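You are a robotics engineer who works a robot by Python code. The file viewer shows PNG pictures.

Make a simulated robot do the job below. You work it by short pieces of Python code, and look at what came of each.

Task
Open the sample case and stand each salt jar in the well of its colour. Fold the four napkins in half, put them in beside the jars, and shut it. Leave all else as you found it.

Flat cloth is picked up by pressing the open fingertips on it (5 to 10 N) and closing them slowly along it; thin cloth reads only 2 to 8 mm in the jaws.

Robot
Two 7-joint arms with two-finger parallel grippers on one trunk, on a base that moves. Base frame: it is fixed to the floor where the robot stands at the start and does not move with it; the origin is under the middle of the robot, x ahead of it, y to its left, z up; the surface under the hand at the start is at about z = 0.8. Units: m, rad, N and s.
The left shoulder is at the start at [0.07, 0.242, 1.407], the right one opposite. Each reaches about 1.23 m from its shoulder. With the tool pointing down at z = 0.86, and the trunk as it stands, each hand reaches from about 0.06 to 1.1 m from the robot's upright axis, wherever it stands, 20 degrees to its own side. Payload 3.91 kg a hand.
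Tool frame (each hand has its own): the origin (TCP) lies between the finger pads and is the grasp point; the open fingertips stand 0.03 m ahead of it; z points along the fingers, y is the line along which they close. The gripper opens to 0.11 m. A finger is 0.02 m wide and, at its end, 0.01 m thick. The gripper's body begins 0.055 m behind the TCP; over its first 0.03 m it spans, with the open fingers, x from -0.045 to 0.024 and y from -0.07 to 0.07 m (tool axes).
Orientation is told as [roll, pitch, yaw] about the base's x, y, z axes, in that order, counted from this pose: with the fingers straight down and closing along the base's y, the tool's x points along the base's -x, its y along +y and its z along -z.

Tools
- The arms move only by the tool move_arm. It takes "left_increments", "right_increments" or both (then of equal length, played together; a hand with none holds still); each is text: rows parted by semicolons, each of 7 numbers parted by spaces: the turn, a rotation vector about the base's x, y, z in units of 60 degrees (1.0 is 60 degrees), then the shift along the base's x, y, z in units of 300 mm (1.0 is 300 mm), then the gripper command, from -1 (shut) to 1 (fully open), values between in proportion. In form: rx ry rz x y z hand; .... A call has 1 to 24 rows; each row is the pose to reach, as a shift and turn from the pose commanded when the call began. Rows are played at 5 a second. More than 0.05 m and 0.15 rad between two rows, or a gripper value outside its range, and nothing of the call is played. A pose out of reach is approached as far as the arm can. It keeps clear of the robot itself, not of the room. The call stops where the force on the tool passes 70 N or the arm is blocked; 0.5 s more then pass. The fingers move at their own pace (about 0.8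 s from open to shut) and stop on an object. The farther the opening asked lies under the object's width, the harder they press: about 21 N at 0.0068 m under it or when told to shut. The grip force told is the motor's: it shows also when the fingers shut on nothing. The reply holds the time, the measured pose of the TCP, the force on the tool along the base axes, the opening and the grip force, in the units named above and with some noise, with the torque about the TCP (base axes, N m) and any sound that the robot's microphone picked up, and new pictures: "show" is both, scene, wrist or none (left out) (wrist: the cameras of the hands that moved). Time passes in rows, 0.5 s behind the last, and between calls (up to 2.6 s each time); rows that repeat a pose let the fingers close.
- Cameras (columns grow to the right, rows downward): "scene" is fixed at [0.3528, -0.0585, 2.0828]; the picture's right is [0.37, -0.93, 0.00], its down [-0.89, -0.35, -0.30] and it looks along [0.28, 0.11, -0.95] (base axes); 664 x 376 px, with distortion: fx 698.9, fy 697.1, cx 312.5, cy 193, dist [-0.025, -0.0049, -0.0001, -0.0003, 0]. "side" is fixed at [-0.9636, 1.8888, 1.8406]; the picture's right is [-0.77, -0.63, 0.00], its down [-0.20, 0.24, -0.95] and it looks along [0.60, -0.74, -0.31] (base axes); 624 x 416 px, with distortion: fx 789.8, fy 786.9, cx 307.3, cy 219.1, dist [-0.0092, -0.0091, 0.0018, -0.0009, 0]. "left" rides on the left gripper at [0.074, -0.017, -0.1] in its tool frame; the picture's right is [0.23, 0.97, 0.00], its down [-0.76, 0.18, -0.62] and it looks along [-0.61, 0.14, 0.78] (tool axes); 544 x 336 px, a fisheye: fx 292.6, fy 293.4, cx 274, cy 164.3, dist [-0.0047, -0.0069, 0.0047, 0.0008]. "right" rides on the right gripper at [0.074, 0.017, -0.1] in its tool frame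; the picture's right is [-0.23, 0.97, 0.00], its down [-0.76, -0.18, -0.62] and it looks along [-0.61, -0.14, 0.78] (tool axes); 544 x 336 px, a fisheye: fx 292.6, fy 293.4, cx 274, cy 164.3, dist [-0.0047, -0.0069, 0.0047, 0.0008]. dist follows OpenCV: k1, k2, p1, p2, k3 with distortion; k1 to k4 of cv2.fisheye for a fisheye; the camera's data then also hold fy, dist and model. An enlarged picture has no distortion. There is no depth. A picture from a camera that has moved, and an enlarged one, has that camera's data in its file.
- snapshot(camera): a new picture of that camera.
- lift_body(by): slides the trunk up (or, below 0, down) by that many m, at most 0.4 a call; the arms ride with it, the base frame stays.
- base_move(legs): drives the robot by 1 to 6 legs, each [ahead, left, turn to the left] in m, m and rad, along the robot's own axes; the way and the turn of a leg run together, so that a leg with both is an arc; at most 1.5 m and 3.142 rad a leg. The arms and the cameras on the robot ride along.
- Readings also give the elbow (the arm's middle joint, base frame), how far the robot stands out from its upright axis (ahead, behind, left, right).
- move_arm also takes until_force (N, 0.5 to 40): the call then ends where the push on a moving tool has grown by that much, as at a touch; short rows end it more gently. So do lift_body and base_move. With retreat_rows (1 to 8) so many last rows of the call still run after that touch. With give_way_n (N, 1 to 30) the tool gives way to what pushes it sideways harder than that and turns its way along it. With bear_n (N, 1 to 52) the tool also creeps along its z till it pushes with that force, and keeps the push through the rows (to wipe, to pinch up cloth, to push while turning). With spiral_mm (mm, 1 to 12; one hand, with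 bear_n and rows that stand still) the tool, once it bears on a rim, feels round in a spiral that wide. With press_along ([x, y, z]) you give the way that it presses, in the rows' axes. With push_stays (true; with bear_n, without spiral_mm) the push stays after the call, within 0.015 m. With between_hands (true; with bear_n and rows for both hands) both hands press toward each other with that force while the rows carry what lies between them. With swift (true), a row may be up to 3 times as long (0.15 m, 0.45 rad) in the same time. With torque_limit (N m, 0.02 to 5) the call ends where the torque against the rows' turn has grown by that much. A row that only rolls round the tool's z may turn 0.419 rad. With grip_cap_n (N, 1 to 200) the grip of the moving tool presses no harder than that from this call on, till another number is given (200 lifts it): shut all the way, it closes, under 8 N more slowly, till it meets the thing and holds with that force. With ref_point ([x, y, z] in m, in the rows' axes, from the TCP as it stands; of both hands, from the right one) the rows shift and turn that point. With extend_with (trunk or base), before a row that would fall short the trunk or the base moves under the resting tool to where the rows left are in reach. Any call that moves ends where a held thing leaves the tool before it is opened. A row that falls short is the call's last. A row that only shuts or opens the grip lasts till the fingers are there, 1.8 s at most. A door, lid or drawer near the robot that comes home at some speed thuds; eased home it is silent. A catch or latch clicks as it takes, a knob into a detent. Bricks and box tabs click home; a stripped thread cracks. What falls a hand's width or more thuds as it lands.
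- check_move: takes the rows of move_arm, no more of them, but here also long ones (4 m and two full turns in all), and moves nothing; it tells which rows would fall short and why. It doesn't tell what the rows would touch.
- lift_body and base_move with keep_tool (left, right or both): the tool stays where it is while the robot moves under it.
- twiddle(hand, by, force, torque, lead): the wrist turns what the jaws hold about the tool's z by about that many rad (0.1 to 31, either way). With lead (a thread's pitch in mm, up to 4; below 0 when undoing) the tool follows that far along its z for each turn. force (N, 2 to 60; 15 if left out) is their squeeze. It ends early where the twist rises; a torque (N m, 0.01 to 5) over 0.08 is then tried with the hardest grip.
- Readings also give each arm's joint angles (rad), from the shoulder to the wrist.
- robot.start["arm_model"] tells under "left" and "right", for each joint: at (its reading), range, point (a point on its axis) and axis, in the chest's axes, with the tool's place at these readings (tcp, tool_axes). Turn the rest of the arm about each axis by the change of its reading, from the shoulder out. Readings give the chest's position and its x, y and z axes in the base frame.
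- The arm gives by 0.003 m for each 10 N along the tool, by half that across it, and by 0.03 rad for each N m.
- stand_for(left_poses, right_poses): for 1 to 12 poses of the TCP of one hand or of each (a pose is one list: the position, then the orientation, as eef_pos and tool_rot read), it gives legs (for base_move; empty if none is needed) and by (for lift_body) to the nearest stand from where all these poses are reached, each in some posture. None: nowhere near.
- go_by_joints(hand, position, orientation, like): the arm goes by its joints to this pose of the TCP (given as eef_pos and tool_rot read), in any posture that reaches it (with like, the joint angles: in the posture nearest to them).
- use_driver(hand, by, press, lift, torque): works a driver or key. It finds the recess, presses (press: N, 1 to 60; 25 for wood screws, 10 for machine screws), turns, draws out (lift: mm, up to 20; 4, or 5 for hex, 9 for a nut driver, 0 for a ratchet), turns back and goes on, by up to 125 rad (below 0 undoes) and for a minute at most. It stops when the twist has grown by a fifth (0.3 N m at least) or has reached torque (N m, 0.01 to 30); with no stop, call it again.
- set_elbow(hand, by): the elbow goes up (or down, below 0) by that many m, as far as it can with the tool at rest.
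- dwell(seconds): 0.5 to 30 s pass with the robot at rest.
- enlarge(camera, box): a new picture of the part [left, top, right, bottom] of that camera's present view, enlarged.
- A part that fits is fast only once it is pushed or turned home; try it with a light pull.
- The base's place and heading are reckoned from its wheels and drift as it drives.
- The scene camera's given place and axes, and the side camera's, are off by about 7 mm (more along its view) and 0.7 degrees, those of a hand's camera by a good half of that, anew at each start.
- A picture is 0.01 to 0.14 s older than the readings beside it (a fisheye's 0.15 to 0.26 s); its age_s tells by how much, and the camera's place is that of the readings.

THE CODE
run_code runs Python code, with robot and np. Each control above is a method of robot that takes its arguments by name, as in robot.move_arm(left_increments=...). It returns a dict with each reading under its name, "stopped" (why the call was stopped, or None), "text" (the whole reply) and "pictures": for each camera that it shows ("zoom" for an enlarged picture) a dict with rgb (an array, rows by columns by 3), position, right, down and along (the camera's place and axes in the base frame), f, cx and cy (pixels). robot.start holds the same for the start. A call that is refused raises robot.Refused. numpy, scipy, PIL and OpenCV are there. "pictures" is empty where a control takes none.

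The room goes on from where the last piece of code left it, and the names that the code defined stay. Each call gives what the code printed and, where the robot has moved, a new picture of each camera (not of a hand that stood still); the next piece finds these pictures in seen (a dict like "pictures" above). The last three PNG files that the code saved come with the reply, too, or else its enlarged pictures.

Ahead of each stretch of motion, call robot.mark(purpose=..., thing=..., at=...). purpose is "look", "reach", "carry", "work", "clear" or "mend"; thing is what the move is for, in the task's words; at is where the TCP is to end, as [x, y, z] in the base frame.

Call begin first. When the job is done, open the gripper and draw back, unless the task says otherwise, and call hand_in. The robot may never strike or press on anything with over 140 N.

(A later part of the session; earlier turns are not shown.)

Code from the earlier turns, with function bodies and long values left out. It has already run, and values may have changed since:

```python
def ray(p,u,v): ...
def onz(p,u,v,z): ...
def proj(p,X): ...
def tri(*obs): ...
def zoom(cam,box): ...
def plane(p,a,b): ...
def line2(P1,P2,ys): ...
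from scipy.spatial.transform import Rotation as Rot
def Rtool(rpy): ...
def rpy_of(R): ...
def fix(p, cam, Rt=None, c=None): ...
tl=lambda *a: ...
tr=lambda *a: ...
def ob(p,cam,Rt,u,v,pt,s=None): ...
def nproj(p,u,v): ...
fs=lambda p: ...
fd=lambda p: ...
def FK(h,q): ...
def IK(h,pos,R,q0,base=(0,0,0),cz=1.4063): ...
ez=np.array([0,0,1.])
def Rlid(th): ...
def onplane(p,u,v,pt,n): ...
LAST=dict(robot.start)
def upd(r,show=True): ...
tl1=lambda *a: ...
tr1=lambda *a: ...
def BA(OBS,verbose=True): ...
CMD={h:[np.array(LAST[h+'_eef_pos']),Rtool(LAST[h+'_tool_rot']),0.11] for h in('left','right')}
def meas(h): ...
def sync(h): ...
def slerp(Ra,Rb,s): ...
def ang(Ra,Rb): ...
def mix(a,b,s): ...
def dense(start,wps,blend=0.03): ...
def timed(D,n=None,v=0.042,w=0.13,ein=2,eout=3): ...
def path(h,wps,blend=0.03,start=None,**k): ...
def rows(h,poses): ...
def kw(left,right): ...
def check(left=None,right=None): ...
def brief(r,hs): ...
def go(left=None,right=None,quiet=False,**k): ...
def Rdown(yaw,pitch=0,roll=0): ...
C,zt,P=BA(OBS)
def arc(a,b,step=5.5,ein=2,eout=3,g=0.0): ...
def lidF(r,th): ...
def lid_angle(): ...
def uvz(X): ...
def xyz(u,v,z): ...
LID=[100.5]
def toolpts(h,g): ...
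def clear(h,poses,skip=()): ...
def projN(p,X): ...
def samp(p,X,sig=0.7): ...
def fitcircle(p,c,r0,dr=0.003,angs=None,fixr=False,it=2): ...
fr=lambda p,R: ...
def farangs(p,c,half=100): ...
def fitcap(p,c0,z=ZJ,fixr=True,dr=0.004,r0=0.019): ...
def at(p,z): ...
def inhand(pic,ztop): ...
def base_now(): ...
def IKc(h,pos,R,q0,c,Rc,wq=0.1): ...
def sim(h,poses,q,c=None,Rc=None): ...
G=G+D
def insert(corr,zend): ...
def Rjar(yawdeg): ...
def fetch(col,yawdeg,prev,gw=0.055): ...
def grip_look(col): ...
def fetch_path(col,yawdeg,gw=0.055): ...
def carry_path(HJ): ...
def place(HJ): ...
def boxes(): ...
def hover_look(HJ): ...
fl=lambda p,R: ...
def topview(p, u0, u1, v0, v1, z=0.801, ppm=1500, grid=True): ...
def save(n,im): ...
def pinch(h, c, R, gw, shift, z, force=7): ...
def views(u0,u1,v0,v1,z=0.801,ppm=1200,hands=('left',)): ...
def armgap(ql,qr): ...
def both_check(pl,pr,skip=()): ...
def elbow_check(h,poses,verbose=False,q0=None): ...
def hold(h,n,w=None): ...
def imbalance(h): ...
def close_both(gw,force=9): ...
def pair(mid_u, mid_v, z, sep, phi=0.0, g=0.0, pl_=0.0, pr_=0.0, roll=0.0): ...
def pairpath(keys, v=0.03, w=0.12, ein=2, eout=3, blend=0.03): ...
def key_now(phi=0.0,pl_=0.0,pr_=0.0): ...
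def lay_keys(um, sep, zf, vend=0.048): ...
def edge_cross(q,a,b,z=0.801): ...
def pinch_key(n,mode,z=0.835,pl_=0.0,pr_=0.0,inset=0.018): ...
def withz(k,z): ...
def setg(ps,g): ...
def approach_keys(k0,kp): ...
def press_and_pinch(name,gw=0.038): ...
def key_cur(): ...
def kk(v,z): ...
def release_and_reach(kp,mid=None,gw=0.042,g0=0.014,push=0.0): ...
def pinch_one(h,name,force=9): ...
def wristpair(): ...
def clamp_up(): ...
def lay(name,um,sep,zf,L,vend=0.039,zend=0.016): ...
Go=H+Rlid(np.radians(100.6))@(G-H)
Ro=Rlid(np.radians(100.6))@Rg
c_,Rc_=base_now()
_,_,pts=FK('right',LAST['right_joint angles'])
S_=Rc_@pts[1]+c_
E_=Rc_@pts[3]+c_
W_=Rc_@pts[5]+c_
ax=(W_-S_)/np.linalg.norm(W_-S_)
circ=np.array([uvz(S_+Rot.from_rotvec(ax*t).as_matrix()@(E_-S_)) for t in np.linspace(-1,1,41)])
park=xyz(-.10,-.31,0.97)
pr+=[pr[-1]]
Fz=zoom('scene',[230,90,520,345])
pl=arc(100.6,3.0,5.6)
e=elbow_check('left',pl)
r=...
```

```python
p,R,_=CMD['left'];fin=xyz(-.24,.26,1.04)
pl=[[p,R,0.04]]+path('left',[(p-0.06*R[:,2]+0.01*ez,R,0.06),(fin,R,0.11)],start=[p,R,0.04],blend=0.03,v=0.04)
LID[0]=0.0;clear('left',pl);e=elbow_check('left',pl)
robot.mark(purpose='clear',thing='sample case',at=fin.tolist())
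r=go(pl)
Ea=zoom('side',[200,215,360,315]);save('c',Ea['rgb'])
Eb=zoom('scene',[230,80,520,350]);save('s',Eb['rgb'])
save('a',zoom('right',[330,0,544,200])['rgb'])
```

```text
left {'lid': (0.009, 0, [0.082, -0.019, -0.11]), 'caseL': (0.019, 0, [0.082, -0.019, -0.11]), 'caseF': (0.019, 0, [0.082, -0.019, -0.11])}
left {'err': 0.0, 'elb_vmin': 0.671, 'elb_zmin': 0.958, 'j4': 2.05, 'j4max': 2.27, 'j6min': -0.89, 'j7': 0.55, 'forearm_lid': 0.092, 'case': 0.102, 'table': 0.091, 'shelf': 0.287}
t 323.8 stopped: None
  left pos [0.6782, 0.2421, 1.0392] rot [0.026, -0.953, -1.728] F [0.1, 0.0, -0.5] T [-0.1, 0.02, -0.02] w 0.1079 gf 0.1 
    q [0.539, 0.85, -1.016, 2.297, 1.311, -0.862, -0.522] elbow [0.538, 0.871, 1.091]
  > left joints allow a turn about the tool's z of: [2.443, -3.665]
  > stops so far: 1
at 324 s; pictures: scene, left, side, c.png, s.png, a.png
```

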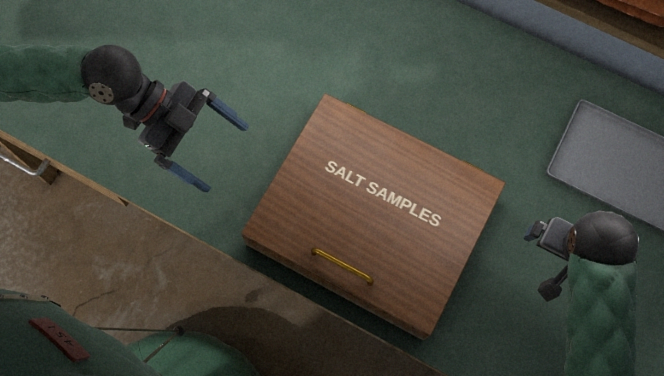

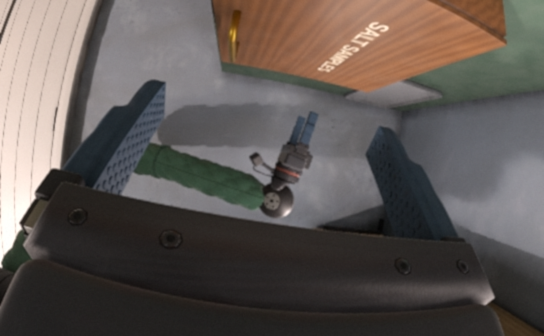

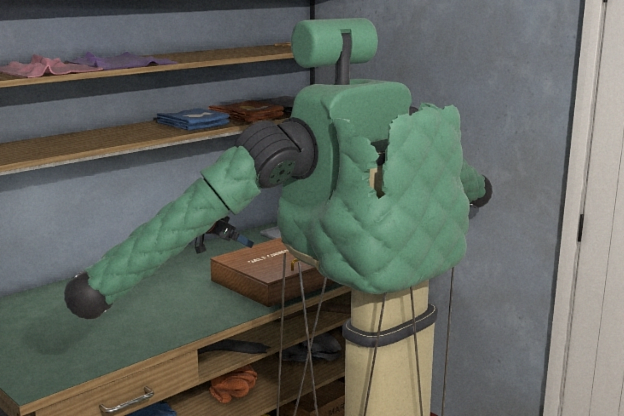

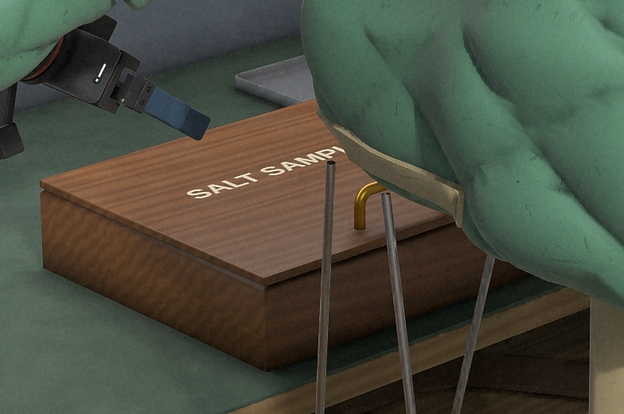

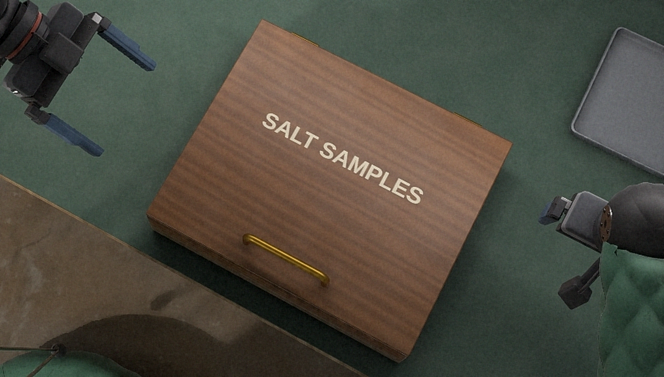

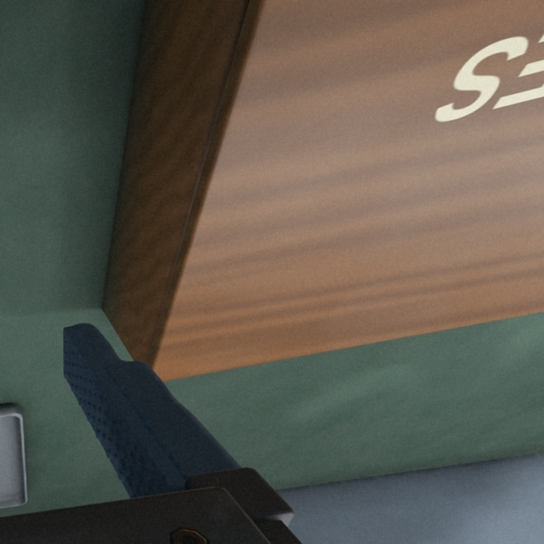

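```python
X,e=tri((fs(Eb),146,212),(fd(Ea),265,279));print('lid front left now',X,e,'at start',P['FL'])
for n,uv in dict(FR=(406,356),BR=(513,144),BL=(263,19)).items(): print(n,(onz(fs(Eb),*uv,0.882)-P[n])[:2])
print(LAST['left_grip_width'],LAST['right_grip_width'])
```

```text
lid front left now [0.5975 0.176  0.882 ] [0.0003, 0.0003] at start [0.6001 0.1756 0.8833]
FR [-0.0035  0.0007]
BR [-0.0037 -0.0004]
BL [-0.0018 -0.0011]
0.1079 0.1082
at 324 s; pictures: none, as the robot has not moved
```

Request:
hand_in()

```text
Handed in.
```

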